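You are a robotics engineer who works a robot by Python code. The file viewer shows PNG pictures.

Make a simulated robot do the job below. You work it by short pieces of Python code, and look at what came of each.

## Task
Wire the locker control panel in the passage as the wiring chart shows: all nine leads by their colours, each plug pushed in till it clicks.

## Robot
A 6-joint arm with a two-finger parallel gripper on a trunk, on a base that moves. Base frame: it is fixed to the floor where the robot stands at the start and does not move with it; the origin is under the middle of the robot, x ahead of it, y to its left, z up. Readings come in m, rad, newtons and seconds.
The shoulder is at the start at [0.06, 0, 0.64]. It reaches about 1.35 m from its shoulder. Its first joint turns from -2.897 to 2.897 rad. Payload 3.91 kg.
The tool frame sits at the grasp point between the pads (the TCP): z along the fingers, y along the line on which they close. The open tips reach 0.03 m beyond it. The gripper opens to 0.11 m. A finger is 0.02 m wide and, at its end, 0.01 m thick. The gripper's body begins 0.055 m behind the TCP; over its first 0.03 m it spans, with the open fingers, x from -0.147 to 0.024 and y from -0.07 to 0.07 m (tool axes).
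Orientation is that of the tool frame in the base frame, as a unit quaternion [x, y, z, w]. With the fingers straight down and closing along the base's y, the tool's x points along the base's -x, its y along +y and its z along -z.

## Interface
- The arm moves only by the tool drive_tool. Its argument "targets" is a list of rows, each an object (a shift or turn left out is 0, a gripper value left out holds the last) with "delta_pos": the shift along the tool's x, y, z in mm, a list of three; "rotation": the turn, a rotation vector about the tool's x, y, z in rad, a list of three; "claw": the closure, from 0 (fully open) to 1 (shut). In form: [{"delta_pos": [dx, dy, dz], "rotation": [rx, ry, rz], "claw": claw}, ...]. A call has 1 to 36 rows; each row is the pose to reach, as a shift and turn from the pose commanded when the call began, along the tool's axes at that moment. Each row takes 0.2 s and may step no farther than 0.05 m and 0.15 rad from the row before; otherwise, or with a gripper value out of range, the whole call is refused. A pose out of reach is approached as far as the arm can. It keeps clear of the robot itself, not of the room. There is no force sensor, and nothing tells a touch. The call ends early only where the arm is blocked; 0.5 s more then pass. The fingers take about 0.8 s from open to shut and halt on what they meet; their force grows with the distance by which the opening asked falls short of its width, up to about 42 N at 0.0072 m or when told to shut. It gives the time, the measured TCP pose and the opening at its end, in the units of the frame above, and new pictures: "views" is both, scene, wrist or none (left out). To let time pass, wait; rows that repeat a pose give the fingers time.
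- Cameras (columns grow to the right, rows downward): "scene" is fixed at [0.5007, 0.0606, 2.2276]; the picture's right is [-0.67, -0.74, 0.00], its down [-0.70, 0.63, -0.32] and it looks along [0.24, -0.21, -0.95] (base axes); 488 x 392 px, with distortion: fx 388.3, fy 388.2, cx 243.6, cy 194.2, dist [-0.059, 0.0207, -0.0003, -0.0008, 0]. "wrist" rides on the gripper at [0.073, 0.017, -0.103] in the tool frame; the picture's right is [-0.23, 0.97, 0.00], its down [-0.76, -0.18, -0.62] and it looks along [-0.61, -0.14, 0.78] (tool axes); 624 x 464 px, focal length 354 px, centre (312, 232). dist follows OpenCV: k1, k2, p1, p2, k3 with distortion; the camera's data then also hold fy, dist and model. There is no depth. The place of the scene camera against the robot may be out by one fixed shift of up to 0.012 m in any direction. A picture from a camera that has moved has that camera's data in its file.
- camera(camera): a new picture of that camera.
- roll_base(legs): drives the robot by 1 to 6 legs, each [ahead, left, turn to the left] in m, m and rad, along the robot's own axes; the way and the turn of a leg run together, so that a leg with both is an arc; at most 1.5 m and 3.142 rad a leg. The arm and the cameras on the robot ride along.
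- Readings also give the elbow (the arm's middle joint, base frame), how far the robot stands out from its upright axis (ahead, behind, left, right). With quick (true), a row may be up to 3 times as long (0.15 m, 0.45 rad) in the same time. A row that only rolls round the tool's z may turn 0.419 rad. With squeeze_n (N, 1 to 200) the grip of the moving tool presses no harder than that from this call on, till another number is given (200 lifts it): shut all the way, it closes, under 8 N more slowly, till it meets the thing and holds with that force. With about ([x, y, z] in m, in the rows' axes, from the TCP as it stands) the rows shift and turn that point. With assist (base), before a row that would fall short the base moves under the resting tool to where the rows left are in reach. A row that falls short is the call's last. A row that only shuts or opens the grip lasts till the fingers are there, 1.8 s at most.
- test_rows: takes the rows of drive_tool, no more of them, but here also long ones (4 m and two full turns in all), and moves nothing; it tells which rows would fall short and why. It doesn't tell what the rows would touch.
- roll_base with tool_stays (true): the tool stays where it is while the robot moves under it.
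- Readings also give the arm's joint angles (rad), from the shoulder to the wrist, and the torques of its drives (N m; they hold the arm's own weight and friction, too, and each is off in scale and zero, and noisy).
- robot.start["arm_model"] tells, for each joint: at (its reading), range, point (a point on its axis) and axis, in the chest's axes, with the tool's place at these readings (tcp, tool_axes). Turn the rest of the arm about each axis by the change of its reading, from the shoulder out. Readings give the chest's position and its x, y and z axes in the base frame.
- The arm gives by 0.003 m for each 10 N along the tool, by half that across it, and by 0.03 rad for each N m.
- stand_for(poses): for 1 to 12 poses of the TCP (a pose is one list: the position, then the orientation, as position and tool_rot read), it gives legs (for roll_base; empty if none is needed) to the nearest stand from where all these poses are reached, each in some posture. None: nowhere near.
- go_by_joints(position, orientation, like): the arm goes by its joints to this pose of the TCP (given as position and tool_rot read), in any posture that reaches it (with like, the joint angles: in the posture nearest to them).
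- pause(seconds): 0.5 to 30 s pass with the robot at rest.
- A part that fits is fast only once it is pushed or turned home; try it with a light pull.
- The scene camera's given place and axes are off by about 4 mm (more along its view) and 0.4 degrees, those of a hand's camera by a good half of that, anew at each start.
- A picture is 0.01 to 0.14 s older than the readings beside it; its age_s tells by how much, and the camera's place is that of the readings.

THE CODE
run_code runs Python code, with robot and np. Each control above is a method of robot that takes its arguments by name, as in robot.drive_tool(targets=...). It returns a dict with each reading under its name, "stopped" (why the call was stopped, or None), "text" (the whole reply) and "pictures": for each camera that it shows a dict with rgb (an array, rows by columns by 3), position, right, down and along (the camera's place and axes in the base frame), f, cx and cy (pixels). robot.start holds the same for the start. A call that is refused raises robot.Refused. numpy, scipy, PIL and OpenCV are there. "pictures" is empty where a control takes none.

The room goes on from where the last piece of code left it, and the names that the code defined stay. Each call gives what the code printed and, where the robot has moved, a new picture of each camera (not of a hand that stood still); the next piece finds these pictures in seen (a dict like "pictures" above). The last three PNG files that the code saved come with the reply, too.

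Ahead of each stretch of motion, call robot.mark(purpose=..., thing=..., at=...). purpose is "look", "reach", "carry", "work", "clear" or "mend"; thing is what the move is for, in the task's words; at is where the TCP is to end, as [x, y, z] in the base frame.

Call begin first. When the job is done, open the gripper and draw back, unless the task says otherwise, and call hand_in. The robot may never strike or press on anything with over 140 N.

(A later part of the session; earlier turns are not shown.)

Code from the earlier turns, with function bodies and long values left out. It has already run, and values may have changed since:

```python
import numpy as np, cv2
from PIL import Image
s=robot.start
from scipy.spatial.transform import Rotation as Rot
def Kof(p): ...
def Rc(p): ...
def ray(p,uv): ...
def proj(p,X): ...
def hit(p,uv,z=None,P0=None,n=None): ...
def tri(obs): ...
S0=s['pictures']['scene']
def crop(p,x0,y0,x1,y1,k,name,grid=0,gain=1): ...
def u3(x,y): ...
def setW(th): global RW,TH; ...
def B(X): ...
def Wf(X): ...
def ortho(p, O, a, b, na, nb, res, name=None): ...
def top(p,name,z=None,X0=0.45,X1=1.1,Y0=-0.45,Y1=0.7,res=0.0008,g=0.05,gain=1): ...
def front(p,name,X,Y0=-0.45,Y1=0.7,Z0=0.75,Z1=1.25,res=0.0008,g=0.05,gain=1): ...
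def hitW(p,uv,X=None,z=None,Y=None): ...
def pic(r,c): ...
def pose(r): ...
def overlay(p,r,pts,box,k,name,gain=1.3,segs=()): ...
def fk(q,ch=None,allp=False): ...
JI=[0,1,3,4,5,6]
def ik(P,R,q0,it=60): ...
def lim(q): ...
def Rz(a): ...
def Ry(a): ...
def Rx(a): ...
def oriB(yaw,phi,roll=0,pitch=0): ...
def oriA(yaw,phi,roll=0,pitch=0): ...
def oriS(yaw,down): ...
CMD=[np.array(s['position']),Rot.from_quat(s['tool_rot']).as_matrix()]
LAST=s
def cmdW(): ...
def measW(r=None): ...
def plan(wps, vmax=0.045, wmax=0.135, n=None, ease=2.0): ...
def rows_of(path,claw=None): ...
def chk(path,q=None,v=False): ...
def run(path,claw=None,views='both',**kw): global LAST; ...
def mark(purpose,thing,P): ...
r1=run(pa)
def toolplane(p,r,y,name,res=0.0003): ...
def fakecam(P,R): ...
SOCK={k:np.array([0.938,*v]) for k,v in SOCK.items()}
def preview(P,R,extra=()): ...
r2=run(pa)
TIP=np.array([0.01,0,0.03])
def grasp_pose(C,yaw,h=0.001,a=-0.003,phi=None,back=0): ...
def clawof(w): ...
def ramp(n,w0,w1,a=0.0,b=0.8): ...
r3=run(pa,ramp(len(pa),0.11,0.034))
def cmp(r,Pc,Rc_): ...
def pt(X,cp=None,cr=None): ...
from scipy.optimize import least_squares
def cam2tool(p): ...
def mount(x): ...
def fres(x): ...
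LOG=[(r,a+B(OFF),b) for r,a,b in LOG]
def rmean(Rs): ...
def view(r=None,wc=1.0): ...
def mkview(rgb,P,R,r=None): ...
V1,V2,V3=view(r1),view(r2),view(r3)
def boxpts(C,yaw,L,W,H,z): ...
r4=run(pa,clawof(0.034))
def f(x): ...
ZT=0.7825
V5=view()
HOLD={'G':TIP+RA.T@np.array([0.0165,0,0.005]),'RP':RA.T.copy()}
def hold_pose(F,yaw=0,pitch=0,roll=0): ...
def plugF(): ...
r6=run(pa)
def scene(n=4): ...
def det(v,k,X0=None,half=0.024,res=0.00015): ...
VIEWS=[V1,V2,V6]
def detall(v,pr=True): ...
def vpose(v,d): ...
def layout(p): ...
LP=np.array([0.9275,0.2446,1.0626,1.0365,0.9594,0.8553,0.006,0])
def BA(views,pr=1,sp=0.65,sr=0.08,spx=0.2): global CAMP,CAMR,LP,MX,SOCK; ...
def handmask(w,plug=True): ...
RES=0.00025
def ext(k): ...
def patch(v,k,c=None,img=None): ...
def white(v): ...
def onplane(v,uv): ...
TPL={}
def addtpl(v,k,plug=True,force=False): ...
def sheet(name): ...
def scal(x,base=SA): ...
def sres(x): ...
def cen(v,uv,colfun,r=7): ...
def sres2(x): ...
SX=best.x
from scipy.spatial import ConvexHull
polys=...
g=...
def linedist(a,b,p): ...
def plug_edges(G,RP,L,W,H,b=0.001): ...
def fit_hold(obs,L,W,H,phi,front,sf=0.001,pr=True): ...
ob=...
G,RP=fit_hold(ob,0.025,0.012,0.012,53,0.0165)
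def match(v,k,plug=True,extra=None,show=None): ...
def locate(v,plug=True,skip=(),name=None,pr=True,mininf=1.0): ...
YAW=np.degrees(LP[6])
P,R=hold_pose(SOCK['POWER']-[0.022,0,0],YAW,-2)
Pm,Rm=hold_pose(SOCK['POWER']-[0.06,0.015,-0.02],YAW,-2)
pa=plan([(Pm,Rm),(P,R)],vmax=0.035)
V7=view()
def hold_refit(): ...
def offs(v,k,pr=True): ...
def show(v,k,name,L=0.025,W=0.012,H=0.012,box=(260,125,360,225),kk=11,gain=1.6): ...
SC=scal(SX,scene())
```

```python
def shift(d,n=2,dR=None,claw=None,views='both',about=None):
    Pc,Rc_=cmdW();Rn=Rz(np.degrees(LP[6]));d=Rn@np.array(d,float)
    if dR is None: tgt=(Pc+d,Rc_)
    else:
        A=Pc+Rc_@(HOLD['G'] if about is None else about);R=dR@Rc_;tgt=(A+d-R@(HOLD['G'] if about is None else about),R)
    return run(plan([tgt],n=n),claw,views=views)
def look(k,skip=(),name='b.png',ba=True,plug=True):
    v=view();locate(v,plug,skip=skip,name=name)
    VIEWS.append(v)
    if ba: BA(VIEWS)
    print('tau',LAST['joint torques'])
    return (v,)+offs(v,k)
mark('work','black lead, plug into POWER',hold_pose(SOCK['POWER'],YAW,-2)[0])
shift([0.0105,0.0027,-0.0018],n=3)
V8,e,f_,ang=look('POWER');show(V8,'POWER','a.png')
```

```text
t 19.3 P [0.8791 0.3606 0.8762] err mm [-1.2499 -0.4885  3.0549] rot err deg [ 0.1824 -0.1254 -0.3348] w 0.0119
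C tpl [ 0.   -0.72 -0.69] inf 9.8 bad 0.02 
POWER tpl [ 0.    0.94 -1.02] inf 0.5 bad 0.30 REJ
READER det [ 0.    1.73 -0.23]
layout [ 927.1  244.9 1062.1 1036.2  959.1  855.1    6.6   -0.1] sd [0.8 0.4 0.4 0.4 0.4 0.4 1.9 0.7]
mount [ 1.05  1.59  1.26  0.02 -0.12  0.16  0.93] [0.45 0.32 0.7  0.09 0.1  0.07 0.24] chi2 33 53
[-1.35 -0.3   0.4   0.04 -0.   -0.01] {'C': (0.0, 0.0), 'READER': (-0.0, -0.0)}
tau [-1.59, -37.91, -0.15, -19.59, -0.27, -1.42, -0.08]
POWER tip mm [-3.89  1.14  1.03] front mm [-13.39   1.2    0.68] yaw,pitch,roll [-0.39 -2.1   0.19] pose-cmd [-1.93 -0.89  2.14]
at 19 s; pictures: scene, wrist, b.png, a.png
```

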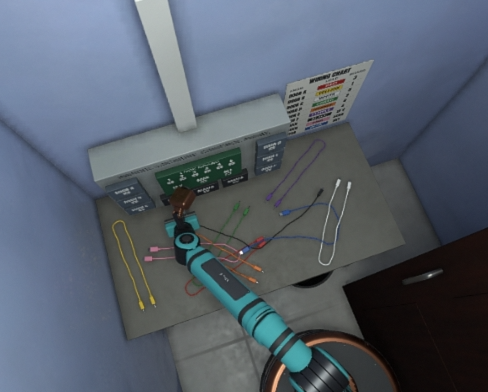

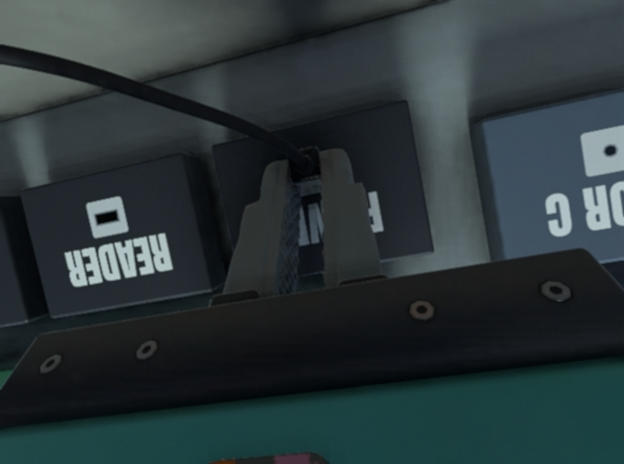

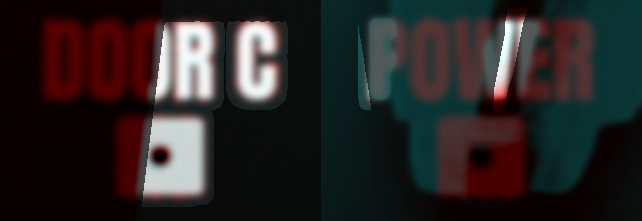

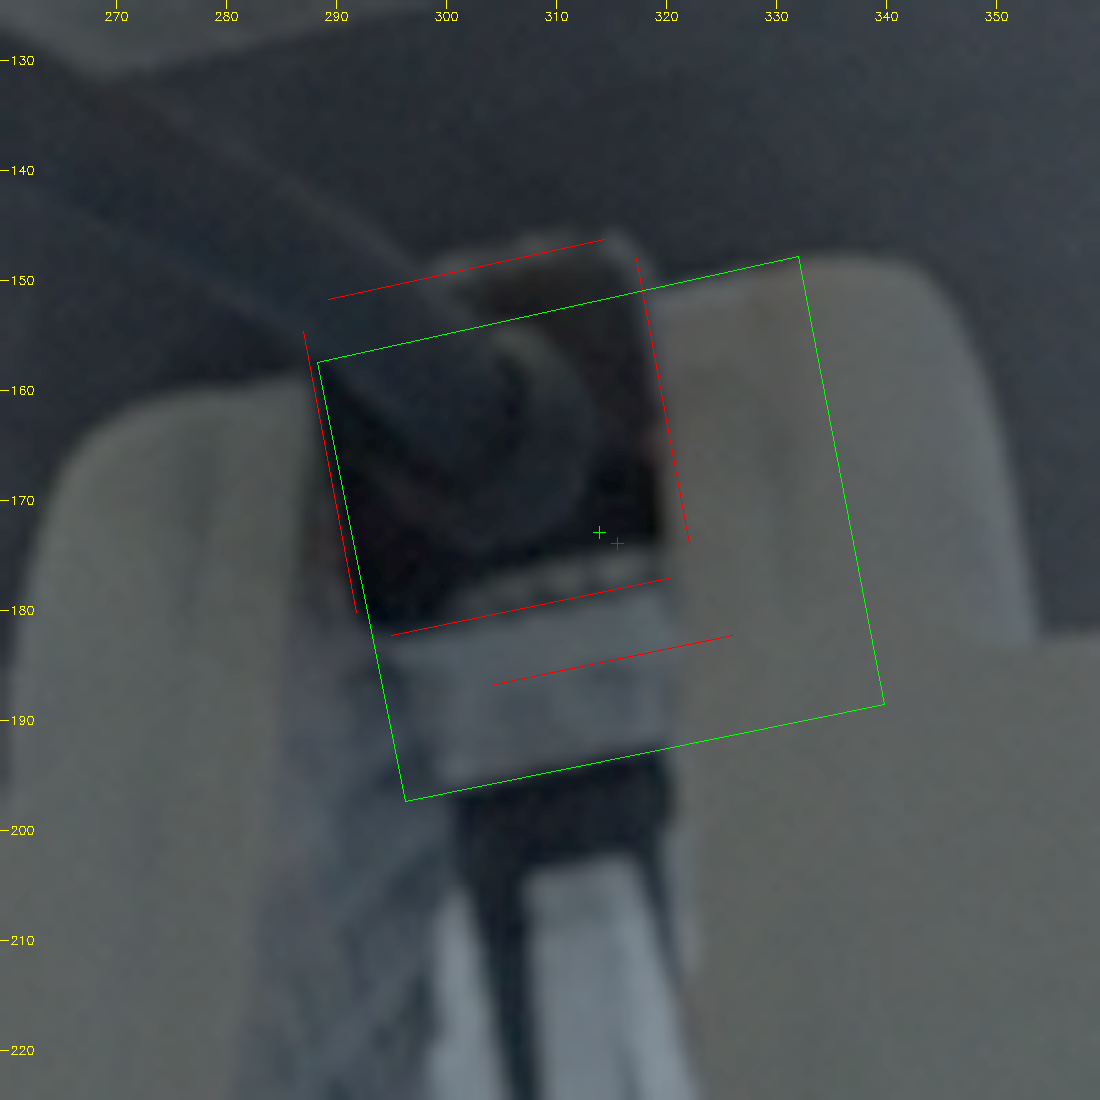

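```python
def jac(q):
    p,r,pts,axs=fk(q,allp=True)
    return np.array([np.r_[np.cross(axs[i],p-pts[i]),axs[i]] for i in JI]).T
qprev=np.array(s['joint angles'])
for r,a,b in LOG:
    qm=np.array(r['joint angles']);qc,_=ik(a,b,qm)
    vv=[v for v in VIEWS if v['r'] is r]
    P,R=vpose(vv[0],vv[0]['d']) if vv else (lambda v:(v['P'],v['R']))(view(r,0))
    qa,_=ik(B(P),RW@R,qc)
    print('dq',np.round(1e3*(qc-qprev)[JI]),'err pose',np.round(1e3*(qa-qc)[JI],1),'err joints',np.round(1e3*(qm-qc)[JI],1),'V' if vv else '');qprev=qc
for r,a,b in LOG: print(r['joint torques'])
```

```text
dq [   28.    66.   154. -1456.  -352.  -135.] err pose [-2.9  2.2 -1.9  2.1  5.7  2.1] err joints [-3.3 -4.7  0.3  2.3  6.5  1.3] V
dq [ 787. -289.  214.  591. -771.  693.] err pose [-1.2  3.2 -2.5 -3.3  2.5  0.5] err joints [-1.9 -0.1 -2.3  3.6  4.9 -7. ] V
dq [ 112.  363. -198.  263.  237.  -69.] err pose [ 2.3 -1.2  0.3  0.4 -1.  -2.6] err joints [ 2.5 -7.2  4.2  0.7 -1.4 -1.8] 
dq [ -11.   98.   75. -750. -124.  774.] err pose [ 1.9 -1.   1.8 -1.1 -8.3  4. ] err joints [ 0.7 -5.4  5.8 -7.1 -7.6  9. ] 
dq [ -6.  -9.  14. -10.   4.  15.] err pose [ 0.3 -0.1  0.4  4.7 -5.4 -2.2] err joints [-0.3 -7.7  3.8  5.2 -5.2 -2.1] 
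dq [-420. -123. -178.  703.    5. -868.] err pose [-0.2 -0.4 -1.1  1.8  0.5 -3.5] err joints [-0.3 -6.6  1.2  4.2  1.7 -5.4] V
dq [-149.  245. -105. -470.   -5.  557.] err pose [ 2.6 -2.3  0.8  5.1 -0.8 -3. ] err joints [  2.  -12.2   6.1   4.6  -0.1  -2.5] V
dq [  3.  18. -22.   9.  -1. -12.] err pose [-1.  -4.2  2.4 -1.8  4.5  7.7] err joints [ -3.2 -10.9   4.8  -2.9   5.7   9.4] V
[0.92, -24.73, 0.02, -19.77, -0.95, 0.01, 0.16]
[0.0, -9.03, 0.25, -20.26, -0.44, -0.92, 0.0]
[1.32, -28.59, -0.03, -19.74, -0.29, -0.9, 0.09]
[1.93, -33.05, 0.56, -17.44, -0.4, -0.1, 0.06]
[0.2, -32.46, -0.26, -17.81, -0.34, -0.03, 0.01]
[0.93, -27.26, 0.2, -20.59, -0.26, -1.18, 0.04]
[1.13, -39.79, 0.38, -19.26, -0.37, -0.52, -0.06]
[-1.59, -37.91, -0.15, -19.59, -0.27, -1.42, -0.08]
at 19 s; pictures: none, as the robot has not moved
```

```python
def steps(ds,claw=None,views='both'):
    Pc,Rc_=cmdW();Rn=Rz(np.degrees(LP[6]))
    return run([(Pc+Rn@(np.array(d,float)*1e-3),Rc_) for d in ds],claw,views=views)
steps([(1.2,-0.8,-0.8),(2.5,-1.1,-1.1),(4,-1.1,-1.1),(6,-1.1,-1.1),(8,-1.1,-1.1)])
V9,e,f_,ang=look('POWER');show(V9,'POWER','a.png')
```

```text
t 20.6 P [0.8857 0.36   0.8757] err mm [-2.6615 -0.0573  3.6549] rot err deg [-0.1667 -0.4612 -0.2923] w 0.0119
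C tpl [ 0.   -1.17 -0.99] inf 7.5 bad 0.00 
READER det [ 0.    0.45 -0.5 ]
layout [ 927.3  244.8 1061.9 1036.   959.   854.9    5.9   -0.2] sd [0.8 0.4 0.4 0.4 0.4 0.4 1.8 0.7]
mount [ 1.    1.64  1.23  0.03 -0.1   0.18  0.93] [0.45 0.32 0.7  0.09 0.1  0.07 0.24] chi2 37 57
[-0.83  0.27  0.62  0.06 -0.    0.01] {'C': (0.0, 0.0), 'READER': (-0.0, -0.0)}
tau [0.98, -32.61, 0.3, -18.09, -0.35, -1.67, 0.06]
POWER tip mm [2.98 0.83 0.98] front mm [-6.51  0.88  0.57] yaw,pitch,roll [-0.3  -2.44 -0.14] pose-cmd [-2.89 -0.13  2.77]
at 21 s; pictures: scene, wrist, b.png, a.png
```

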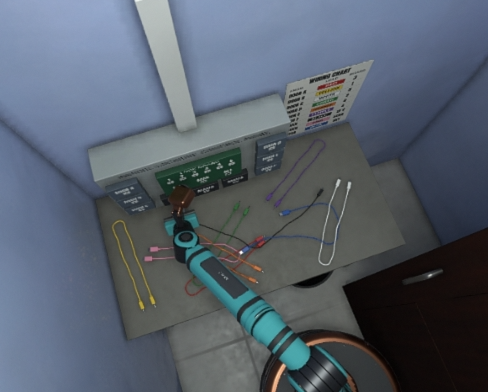

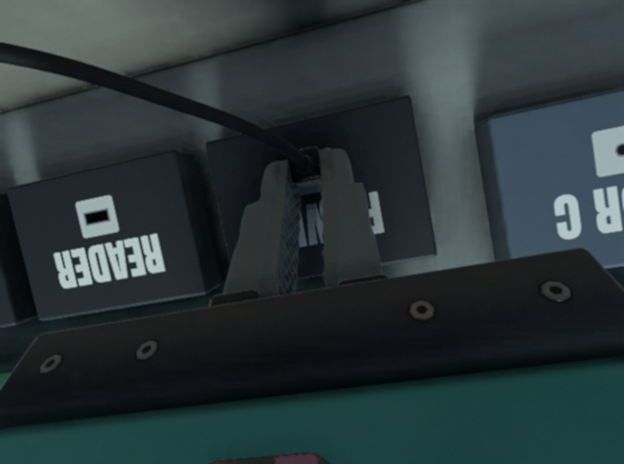

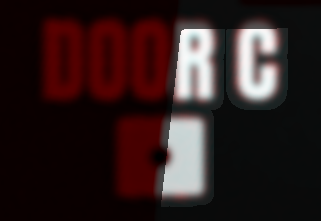

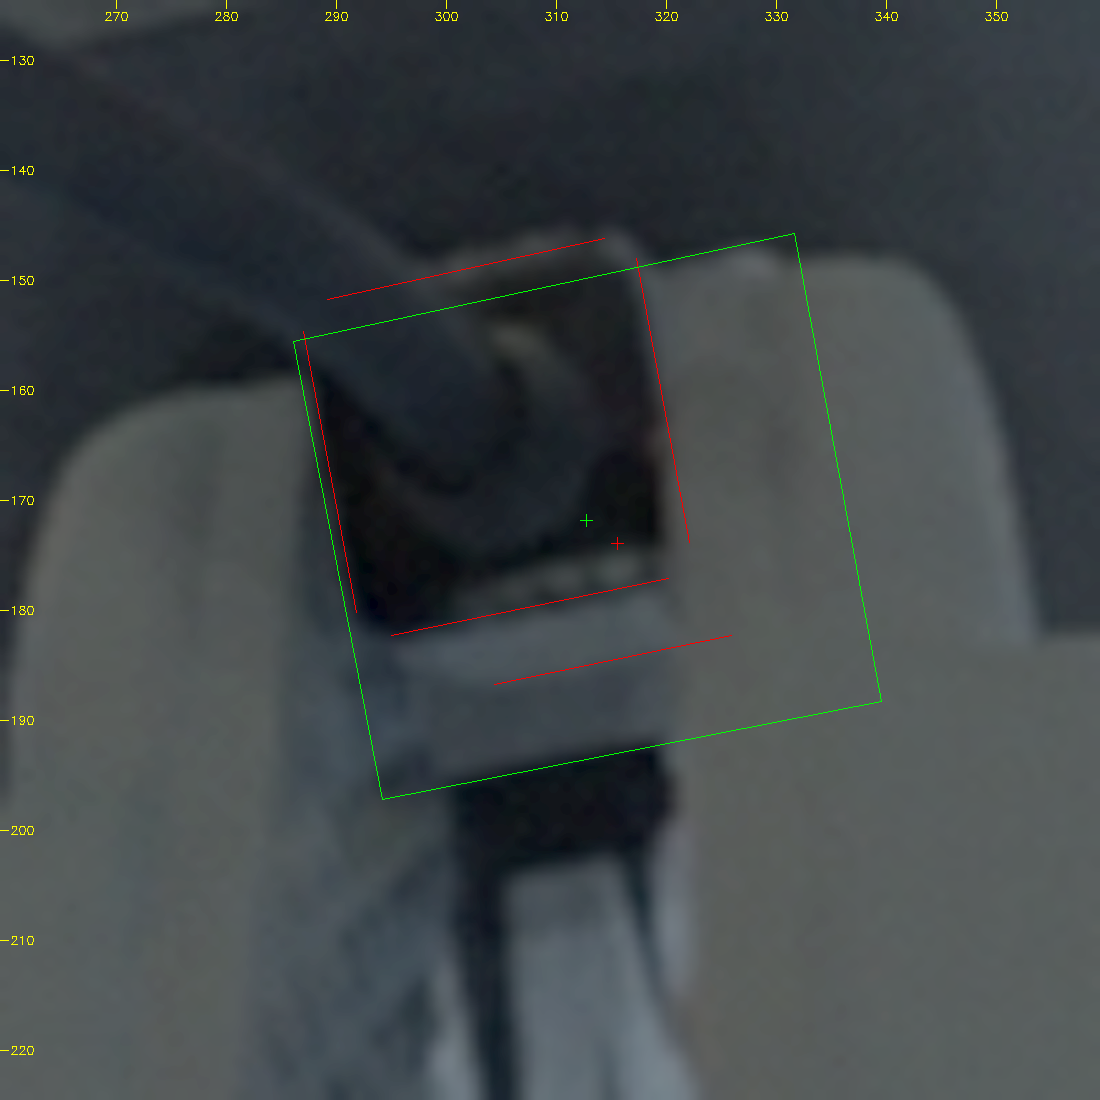

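```python
V3.update(fakecam(V3['P'],V3['R']))
ob3=[[(298,59.5),(319.7,54.8),(301,78),(322.6,74),(307.5,104),(326.8,99.3)],[(232,73.5),(253,68.7),(234.5,92),(256,87.5),(248.3,115.3),(267,111)]]
def f3(y): return np.concatenate([(proj(V3,B(list(boxpts(y[3*i:3*i+2],y[3*i+2],y[6],0.012,0.012,y[7]).values())))-ob3[i]).ravel() for i in range(2)])
oo=least_squares(f3,[0.827,-0.149,-33,0.8,-0.18,-33,0.026,ZT],x_scale=[1e-3,1e-3,1]*2+[1e-3]*2);y=oo.x;print(y)
for Lp in (0.006,0.008,0.010,0.012):
    print(Lp,[proj(V3,B(np.array([y[3*i],y[3*i+1],y[7]])+Rz(y[3*i+2])@[y[6]/2+Lp,0,0.006+0.00275])) for i in range(2)])
print('seen tips (317.5,104.7) (260.5,115.3)')
crop(V5,180,150,270,215,12,'a.png',10,gain=1.8)
def force(r,r0):
    q=np.array(r['joint angles']);p,R,pts,axs=fk(q,allp=True);F=p+R@HOLD['G']
    J=np.array([np.cross(axs[i],F-pts[i]) for i in JI]);dt=(np.array(r['joint torques'])-np.array(r0['joint torques']))[JI]
    w=1/np.array([1.2,1.5,1.0,0.2,0.4,0.1])
    return Wf(-np.linalg.lstsq(J*w[:,None],dt*w,rcond=None)[0])
print(force(LAST,V8['r']),force(LAST,V7['r']),force(V8['r'],V7['r']))
```

```text
[  0.8288  -0.1469 -35.9951   0.8062  -0.177  -36.1305   0.0258   0.7763]
0.006 [array([317.3143, 101.9168]), array([259.5702, 113.3799])]
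0.008 [array([317.65  , 103.5746]), array([260.3864, 114.9208])]
0.01 [array([317.98 , 105.204]), array([261.1888, 116.4357])]
0.012 [array([318.3044, 106.8058]), array([261.9778, 117.9252])]
seen tips (317.5,104.7) (260.5,115.3)
[-7.3794 -0.1644  4.5835] [-9.0969 -4.0015  5.8078] [-1.6915 -3.8586  1.2262]
at 21 s; pictures: a.png
```

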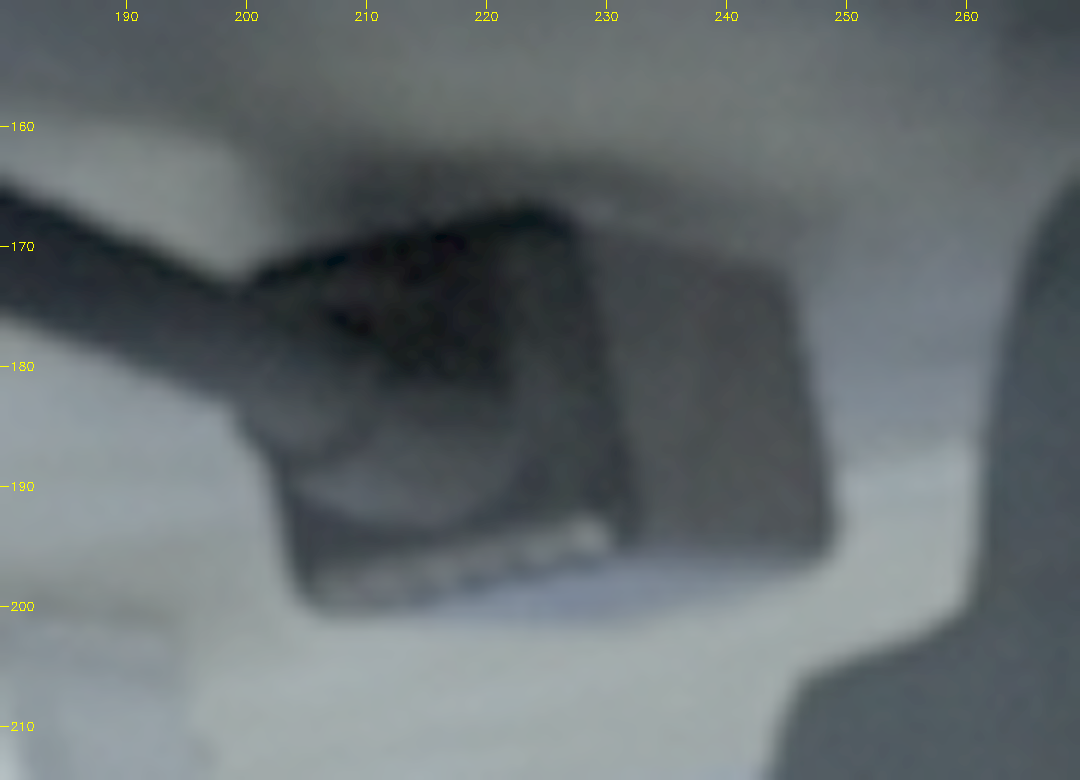

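```python
steps([(1.3,0,0.2),(2.6,0,0.4),(4,0,0.4)])
V10,e,f_,ang=look('POWER');show(V10,'POWER','a.png');print(force(LAST,V8['r']))
```

```text
t 22.1 P [0.8862 0.3606 0.876 ] err mm [-6.1795  0.5655  3.5549] rot err deg [-0.1361 -0.0892 -0.5028] w 0.0119
C tpl [ 0.   -0.53 -0.7 ] inf 6.7 bad 0.00 
READER det [ 0.    1.36 -0.71]
layout [ 927.5  244.9 1061.8 1035.9  958.9  854.8    5.5   -0.2] sd [0.8 0.4 0.3 0.4 0.4 0.4 1.8 0.7]
mount [ 0.98  1.66  1.2   0.04 -0.09  0.18  0.93] [0.45 0.32 0.7  0.09 0.1  0.06 0.24] chi2 41 61
[-1.01 -0.26  0.63 -0.02 -0.   -0.01] {'C': (0.0, -0.0), 'READER': (-0.0, 0.0)}
tau [2.36, -31.68, 0.19, -20.2, -0.67, -2.18, 0.09]
POWER tip mm [4.61 0.93 1.03] front mm [-4.88  1.    0.69] yaw,pitch,roll [-0.39 -2.07 -0.19] pose-cmd [-4.92  0.13  2.58]
[-13.5416  -1.1545   4.3104]
at 22 s; pictures: scene, wrist, b.png, a.png
```

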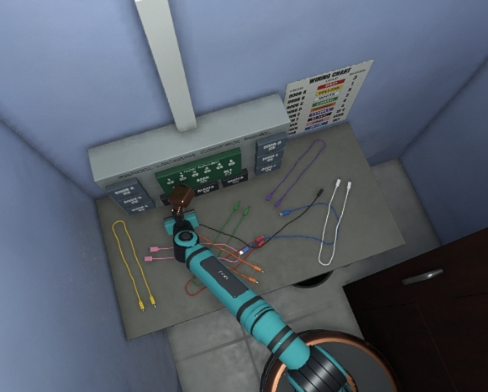

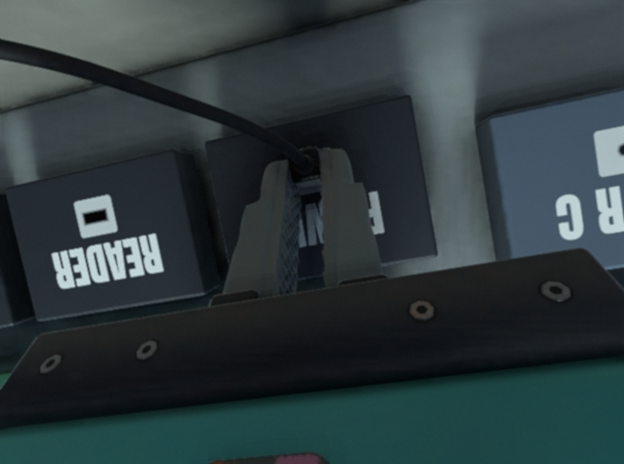

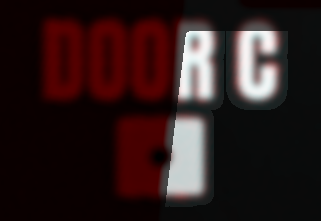

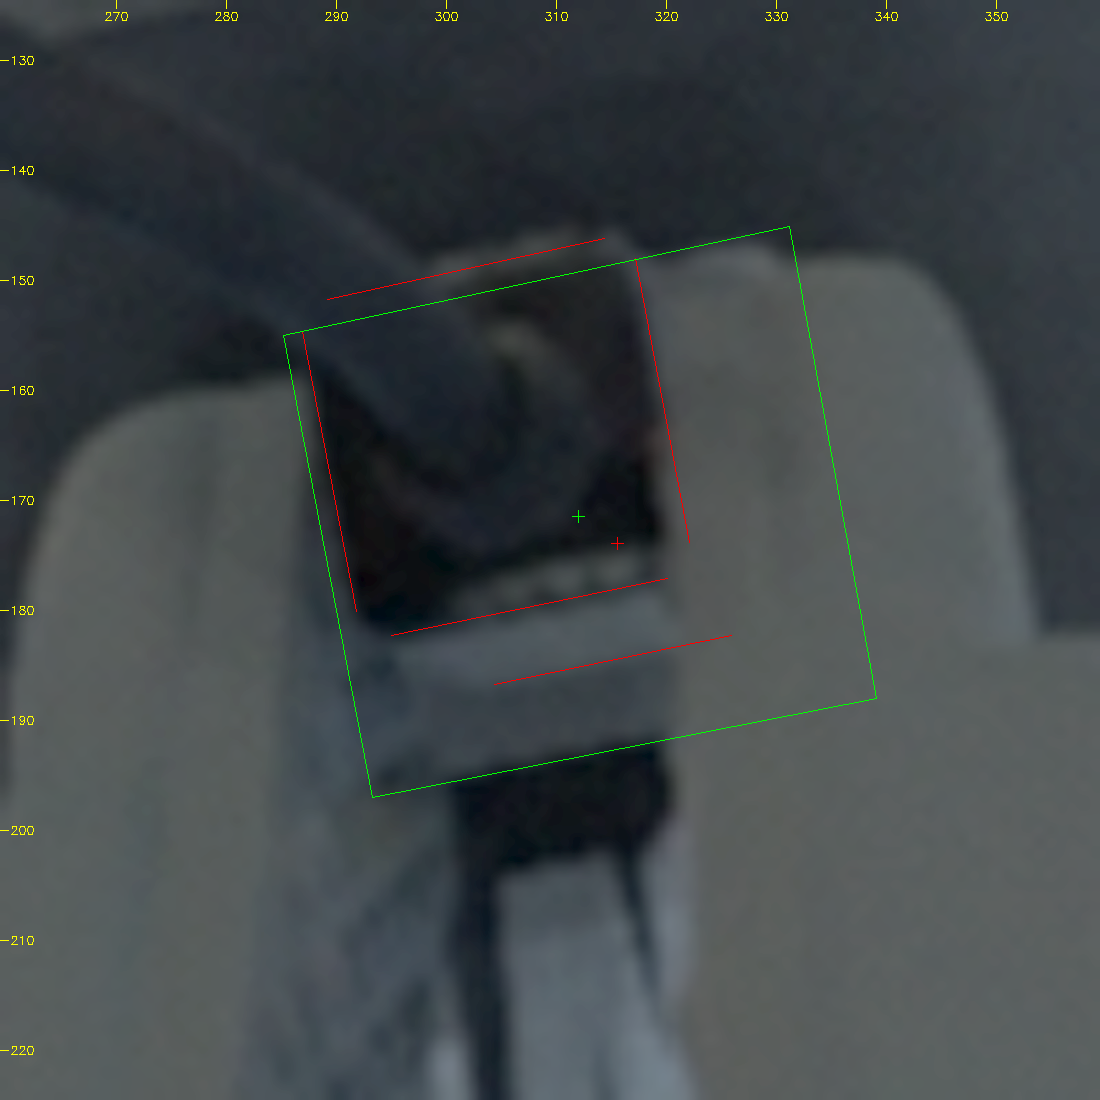

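```python
steps([(1.3,0.2,0.5),(2.6,0.3,0.8),(4,0.3,0.8)])
V11,e,f_,ang=look('POWER');show(V11,'POWER','a.png');print(force(LAST,V8['r']))
```

```text
t 22.9 P [0.8865 0.3607 0.8763] err mm [-9.8629  0.2717  3.0549] rot err deg [-0.2422  0.4123 -0.5051] w 0.0119
C tpl [ 0.   -0.9  -0.09] inf 6.3 bad 0.01 
READER det [0.   2.87 0.2 ]
layout [ 927.7  245.  1061.8 1035.9  958.9  854.8    5.1   -0.2] sd [0.8 0.3 0.3 0.3 0.3 0.3 1.8 0.7]
mount [ 0.99  1.68  1.17  0.04 -0.09  0.19  0.94] [0.45 0.32 0.71 0.09 0.1  0.06 0.24] chi2 51 65
[-2.24 -0.65  0.09  0.    0.   -0.02] {'C': (0.0, 0.0), 'READER': (-0.1, 0.0)}
tau [4.38, -31.13, 1.0, -24.94, -1.58, -3.0, 0.3]
POWER tip mm [4.73 0.83 1.07] front mm [-4.77  0.9   0.82] yaw,pitch,roll [-0.42 -1.56 -0.21] pose-cmd [-8.37 -0.12  2.2 ]
[-24.8492  -2.657    2.2027]
at 23 s; pictures: scene, wrist, b.png, a.png
```

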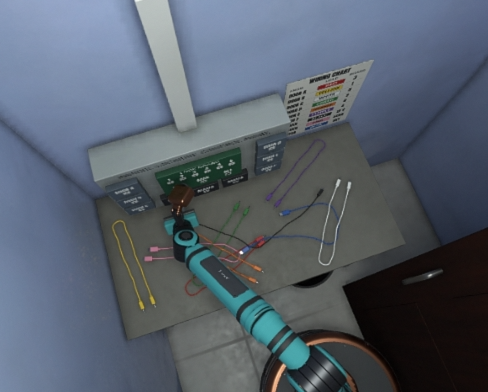

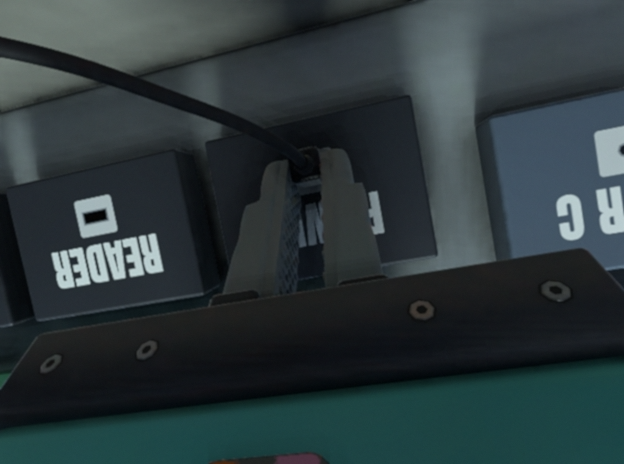

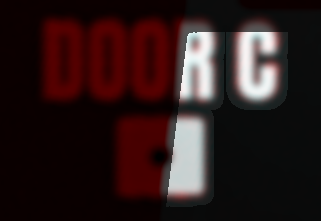

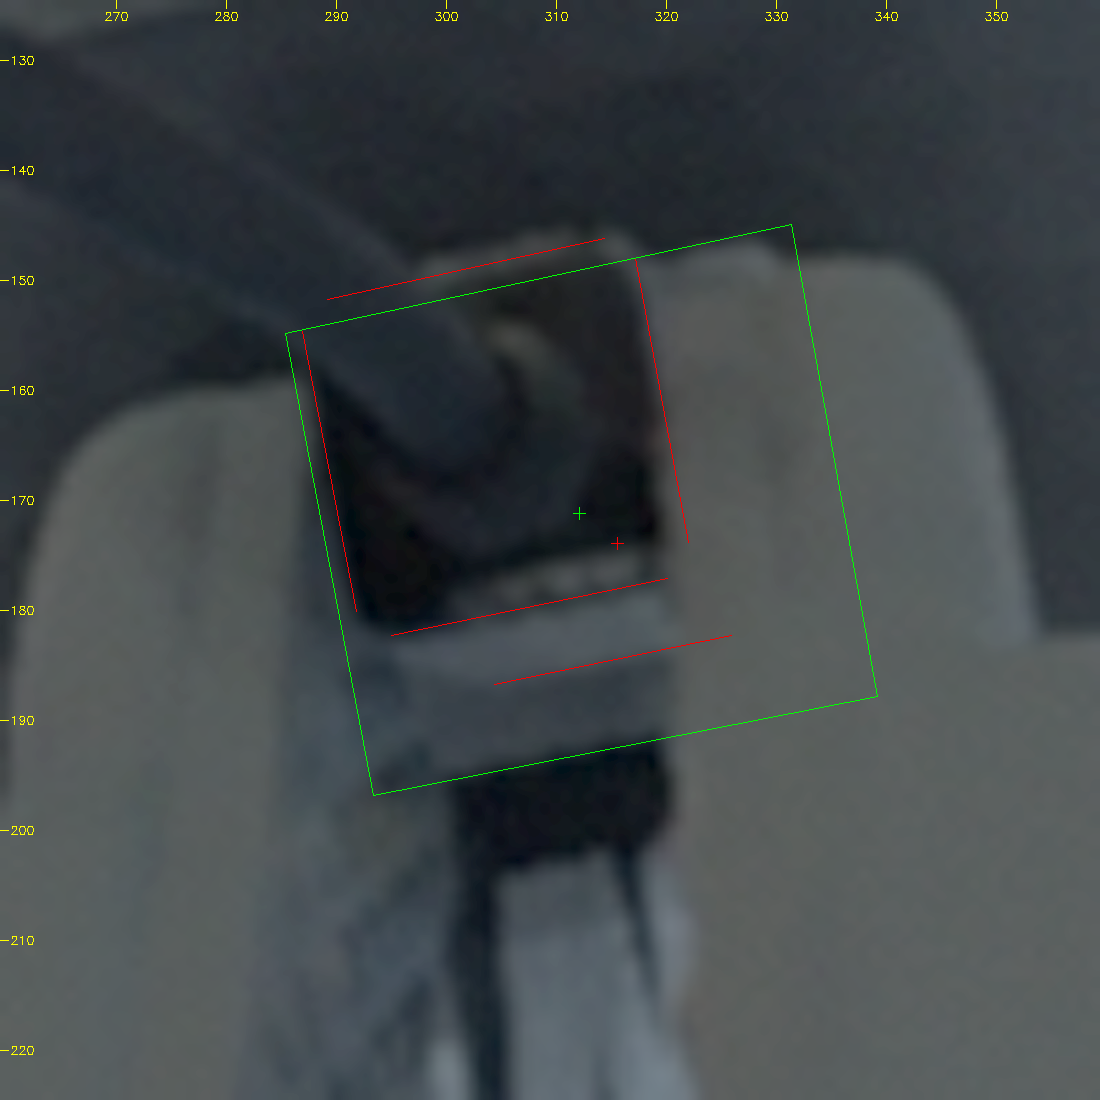

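```python
def reprior(v):
    r=v['r'];w=view(r,0);v['P'],v['R']=w['P'],w['R']
for v in (V9,V10,V11): reprior(v)
def look(k,skip=(),name='b.png',ba=True,plug=True,wc=0):
    v=view(None,wc);locate(v,plug,skip=skip,name=name)
    VIEWS.append(v)
    if ba: BA(VIEWS)
    print('tau',LAST['joint torques'])
    return (v,)+offs(v,k)
steps([(-4,0,0),(-8,0,0.5),(-10.5,0,1),(-11.5,0,1)])
V12,e,f_,ang=look('POWER');show(V12,'POWER','a.png');print(force(LAST,V8['r']))
```

```text
t 24.1 P [0.8861 0.3604 0.8757] err mm [1.2186 0.0394 1.4549] rot err deg [-0.0785 -0.3876 -0.2193] w 0.0119
C tpl [0.   1.26 1.28] inf 7.2 bad 0.00 
READER det [0.   0.   0.96]
layout [ 927.1  245.1 1062.3 1036.4  959.3  855.3    6.9   -0.1] sd [0.8 0.3 0.3 0.3 0.3 0.3 1.7 0.6]
mount [ 1.13  1.59  1.27  0.02 -0.15  0.16  0.93] [0.45 0.31 0.7  0.09 0.1  0.06 0.24] chi2 40 69
[ 0.   -0.45 -0.59 -0.04  0.01 -0.01] {'C': (-0.0, -0.0), 'READER': (-0.0, 0.0)}
tau [-2.23, -38.11, 0.02, -17.27, 0.41, -0.84, -0.18]
POWER tip mm [4.43 0.93 0.98] front mm [-5.06  0.98  0.58] yaw,pitch,roll [-0.28 -2.41 -0.11] pose-cmd [ 1.7  -0.09  1.01]
[6.7264 1.4082 1.2877]
at 24 s; pictures: scene, wrist, b.png, a.png
```

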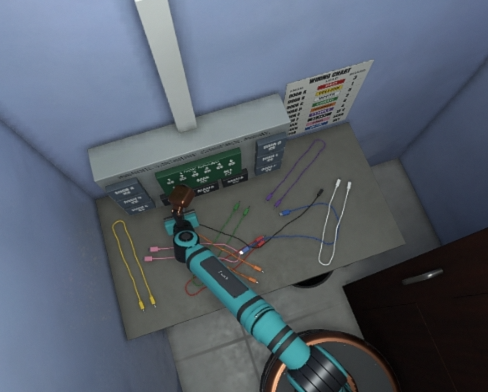

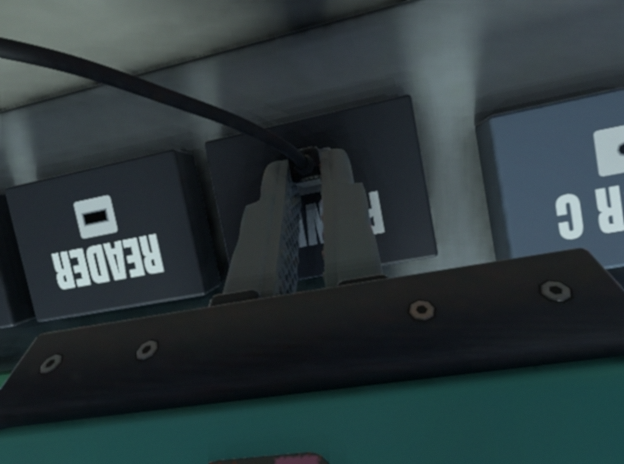

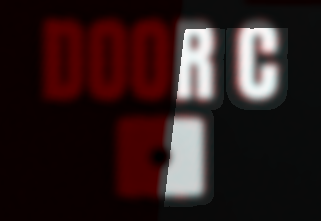

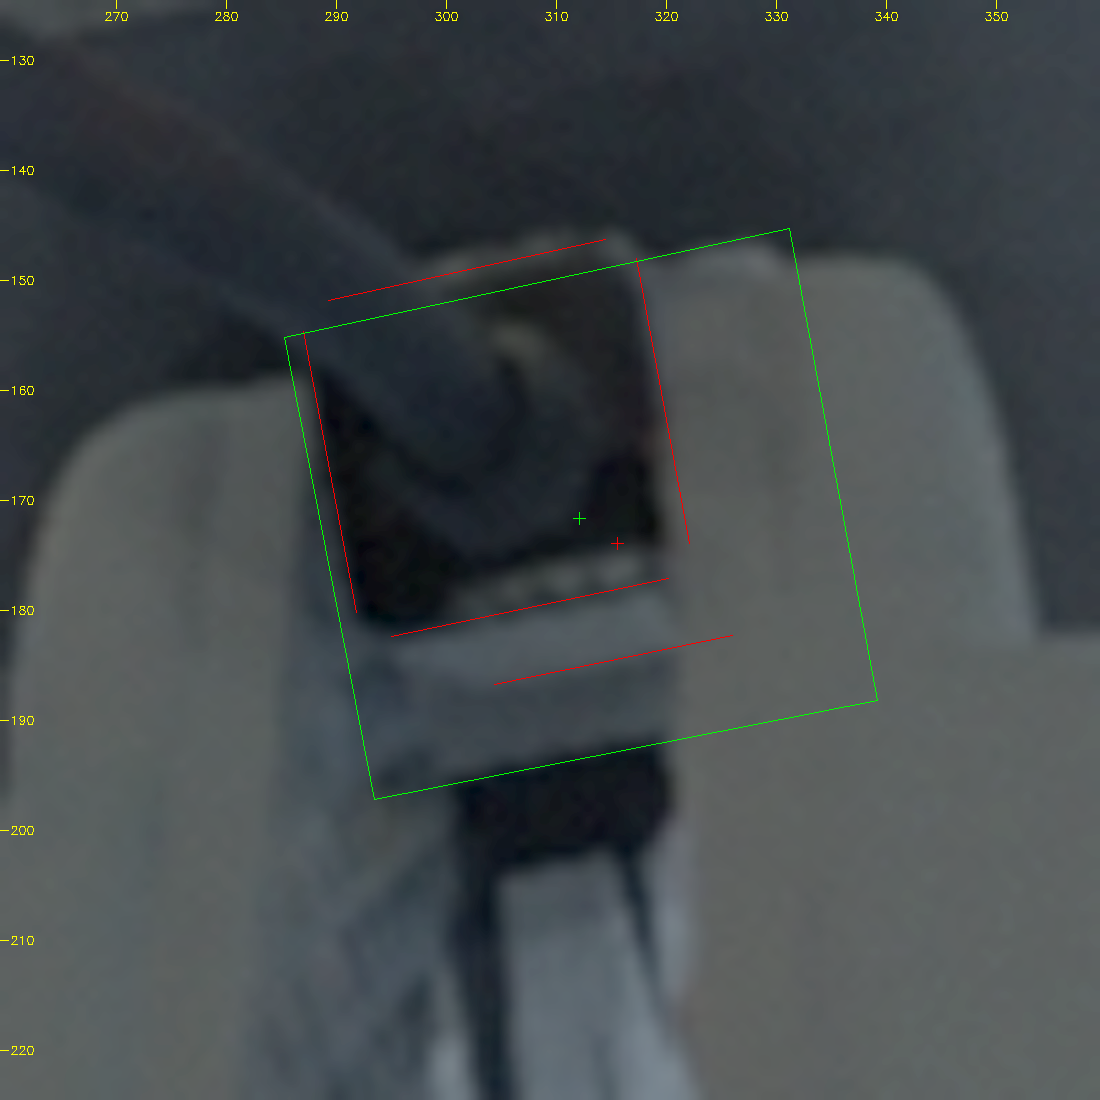

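```python
def release(w0,wopen,wps,relax=(1.5,0,0),vmax=0.04,views='both',wend=None):
    Pc,Rc_=cmdW();Rn=Rz(np.degrees(LP[6]));P1=Pc+Rn@(np.array(relax)*1e-3)
    sv=[c.copy() for c in CMD];CMD[0]=B(P1)
    pa=plan(wps,vmax=vmax);CMD[0],CMD[1]=sv
    pa=[(P1,Rc_),(P1,Rc_)]+pa
    chk(pa)
    cl=[clawof(wopen)]*len(pa)
    if wend is not None:
        n=len(pa);cl=cl[:n//2]+ramp(n-n//2,wopen,wend)
    return run(pa,cl,views=views)
Pc,Rc_=cmdW()
wps=[(Pc+[-0.035,0,0.022],Rc_),(np.array([0.80,0.25,0.93]),oriA(0,48))]
c=fakecam(*wps[-1]);print(proj(c,B(SOCK['POWER'])))
mark('clear','black lead, plug in POWER',wps[-1][0])
r13=release(0.012,0.034,wps)
V13=view();locate(V13,False,skip=['POWER']);VIEWS.append(V13);BA(VIEWS)
u=proj(V13,B(SOCK['POWER'])).astype(int);crop(V13,u[0]-35,max(u[1]-50,0),u[0]+65,u[1]+40,12,'a.png',10,gain=1.7)
```

```text
[476.9968  96.3141]
rows 9 min margin 0.724 max dq 0.15 end [ 0.0474  0.1037  0.      1.842  -0.6224  0.4707  0.8182]
t 26.5 P [0.7984 0.2491 0.9281] err mm [-1.6467 -0.8689 -1.9   ] rot err deg [ 0.2001 -0.3708 -0.2865] w 0.0338
F det [ 0.   -1.64  0.63]
12V tpl [ 0.   -0.64  1.  ] inf 7.3 bad 0.00 
SCAN tpl [ 0.   -0.74  1.04] inf 3.9 bad 0.00 
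READER det [ 0.   -0.62  0.89]
ROUTER det [ 0.   -0.91  0.76]
layout [ 927.1  245.1 1062.4 1036.4  959.4  855.4    6.2   -0.2] sd [0.8 0.3 0.3 0.3 0.3 0.3 1.6 0.6]
mount [ 1.02  1.51  1.38  0.   -0.13  0.15  0.89] [0.44 0.29 0.7  0.08 0.09 0.06 0.23] chi2 44 79
[ 0.25  0.47 -0.77 -0.02  0.02  0.07] {'F': (0.1, 0.0), '12V': (0.0, 0.0), 'SCAN': (0.0, -0.0), 'READER': (-0.1, -0.0), 'ROUTER': (-0.0, -0.0)}
at 26 s; pictures: scene, wrist, a.png
```

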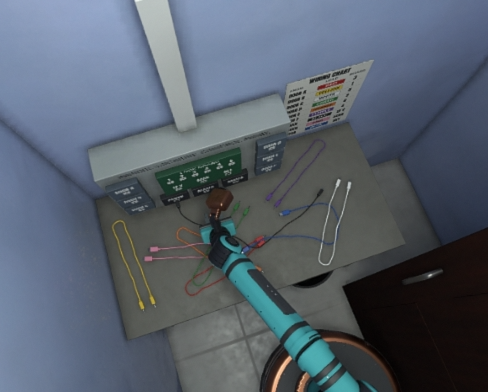

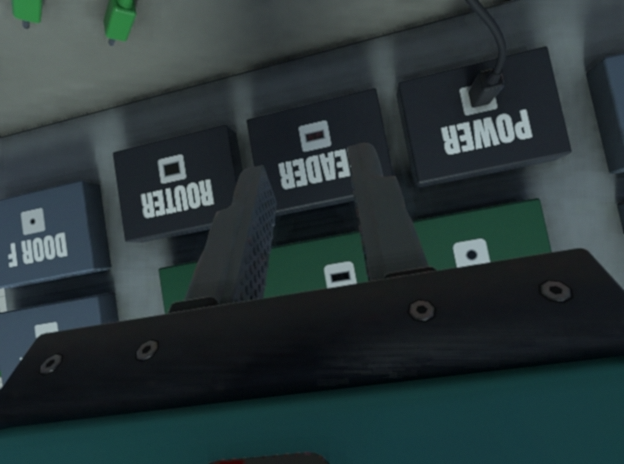

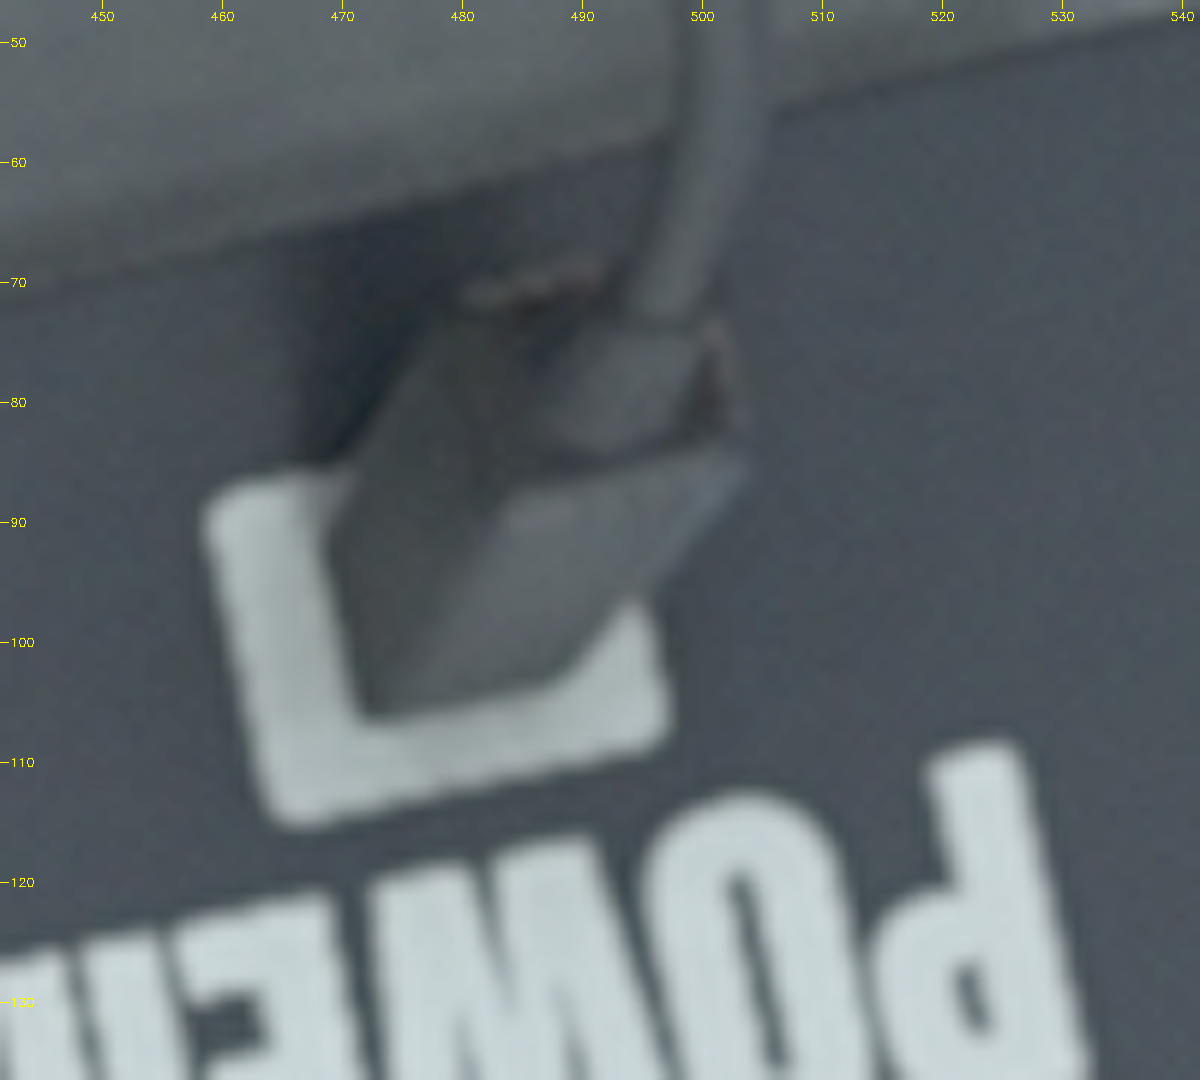

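```python
Rn=Rz(np.degrees(LP[6]))
pts=[((0,-1,-1),(467.8,90)),((0,-1,1),(471.3,107.5)),((0,1,1),(489.8,103.2)),((1,-1,-1),(479,70)),((1,-1,1),(483,88)),((1,1,1),(504.5,84))]
def f(x): return np.concatenate([proj(V13,B(SOCK['POWER']+Rn@[-x[0]-a*x[1],b*x[2]/2,c*x[2]/2]))-uv for (a,b,c),uv in pts])
o=least_squares(f,[0.001,0.026,0.012],x_scale=1e-3);print(o.x,o.fun)
def scene(n=4):
    ims=[pic(robot.camera(camera='scene'),'scene')['rgb'].astype(float) for i in range(n)]
    v=scal(SX,S0);v['rgb']=np.mean(ims,0).astype(np.uint8);return v
SC=scene()
def sfit(v,C,yaw,L=0.027,W=0.012,H=0.012,pr=True):
    # match a plug-and-cable stencil against the difference from the table's colour
    res=0.0005;n=121
    im=ortho(v,[C[0]+0.03,C[1]+0.03,ZT+H*0.6],[0,-1,0],[-1,0,0],n,n,res).astype(float)
    bg=np.median(im.reshape(-1,3),0);fg=np.median(im[54:67,54:67].reshape(-1,3),0);d=fg-bg
    g=np.clip((im-bg)@d/(d@d),-0.2,1.3)
    j,i=np.mgrid[:n,:n];X=0.03-j*res;Y=0.03-i*res
    def mod(x):
        c,s_=np.cos(np.radians(x[2])),np.sin(np.radians(x[2]));a=(X-x[0]*1e-3)*c+(Y-x[1]*1e-3)*s_;b=-(X-x[0]*1e-3)*s_+(Y-x[1]*1e-3)*c
        S=lambda t:1/(1+np.exp(-np.clip(t/0.0013,-30,30)))
        body=S(L/2-np.abs(a))*S(W/2+0.0005-np.abs(b));cab=S(-L/2-a)*S(0.002-np.abs(b))*0.75
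        return body+cab,(np.abs(b)<0.014)&(a>-L/2-0.012)&(a<L/2+0.006)
    x=np.array([0,0,yaw],float)
    for it in range(3):
        m=mod(x)[1];x=least_squares(lambda x:(mod(x)[0]-g)[m],x,loss='soft_l1',f_scale=0.2).x
    out=np.array([C[0]+x[0]*1e-3,C[1]+x[1]*1e-3,x[2]])
    if pr: print('scene fit',out)
    return out
sfit(scal(SX),[0.822,-0.142],-33);sfit(scal(SX),[0.80,-0.17],-33)
k2=sfit(SC,[0.808,-0.18],-42)
top(SC,'a.png',X0=0.55,X1=0.9,Y0=-0.33,Y1=0.22,res=0.0004,g=0.02,gain=1.4)
```

```text
[0.002  0.0278 0.012 ] [-0.0072  0.4009  0.0945 -0.174   0.1386 -0.0852  1.3417  0.5575  1.4528  1.5842  1.0136  0.6739]
scene fit [  0.8233  -0.1433 -36.038 ]
scene fit [  0.8016  -0.172  -38.1841]
scene fit [  0.8076  -0.1797 -53.7816]
at 26 s; pictures: a.png
```

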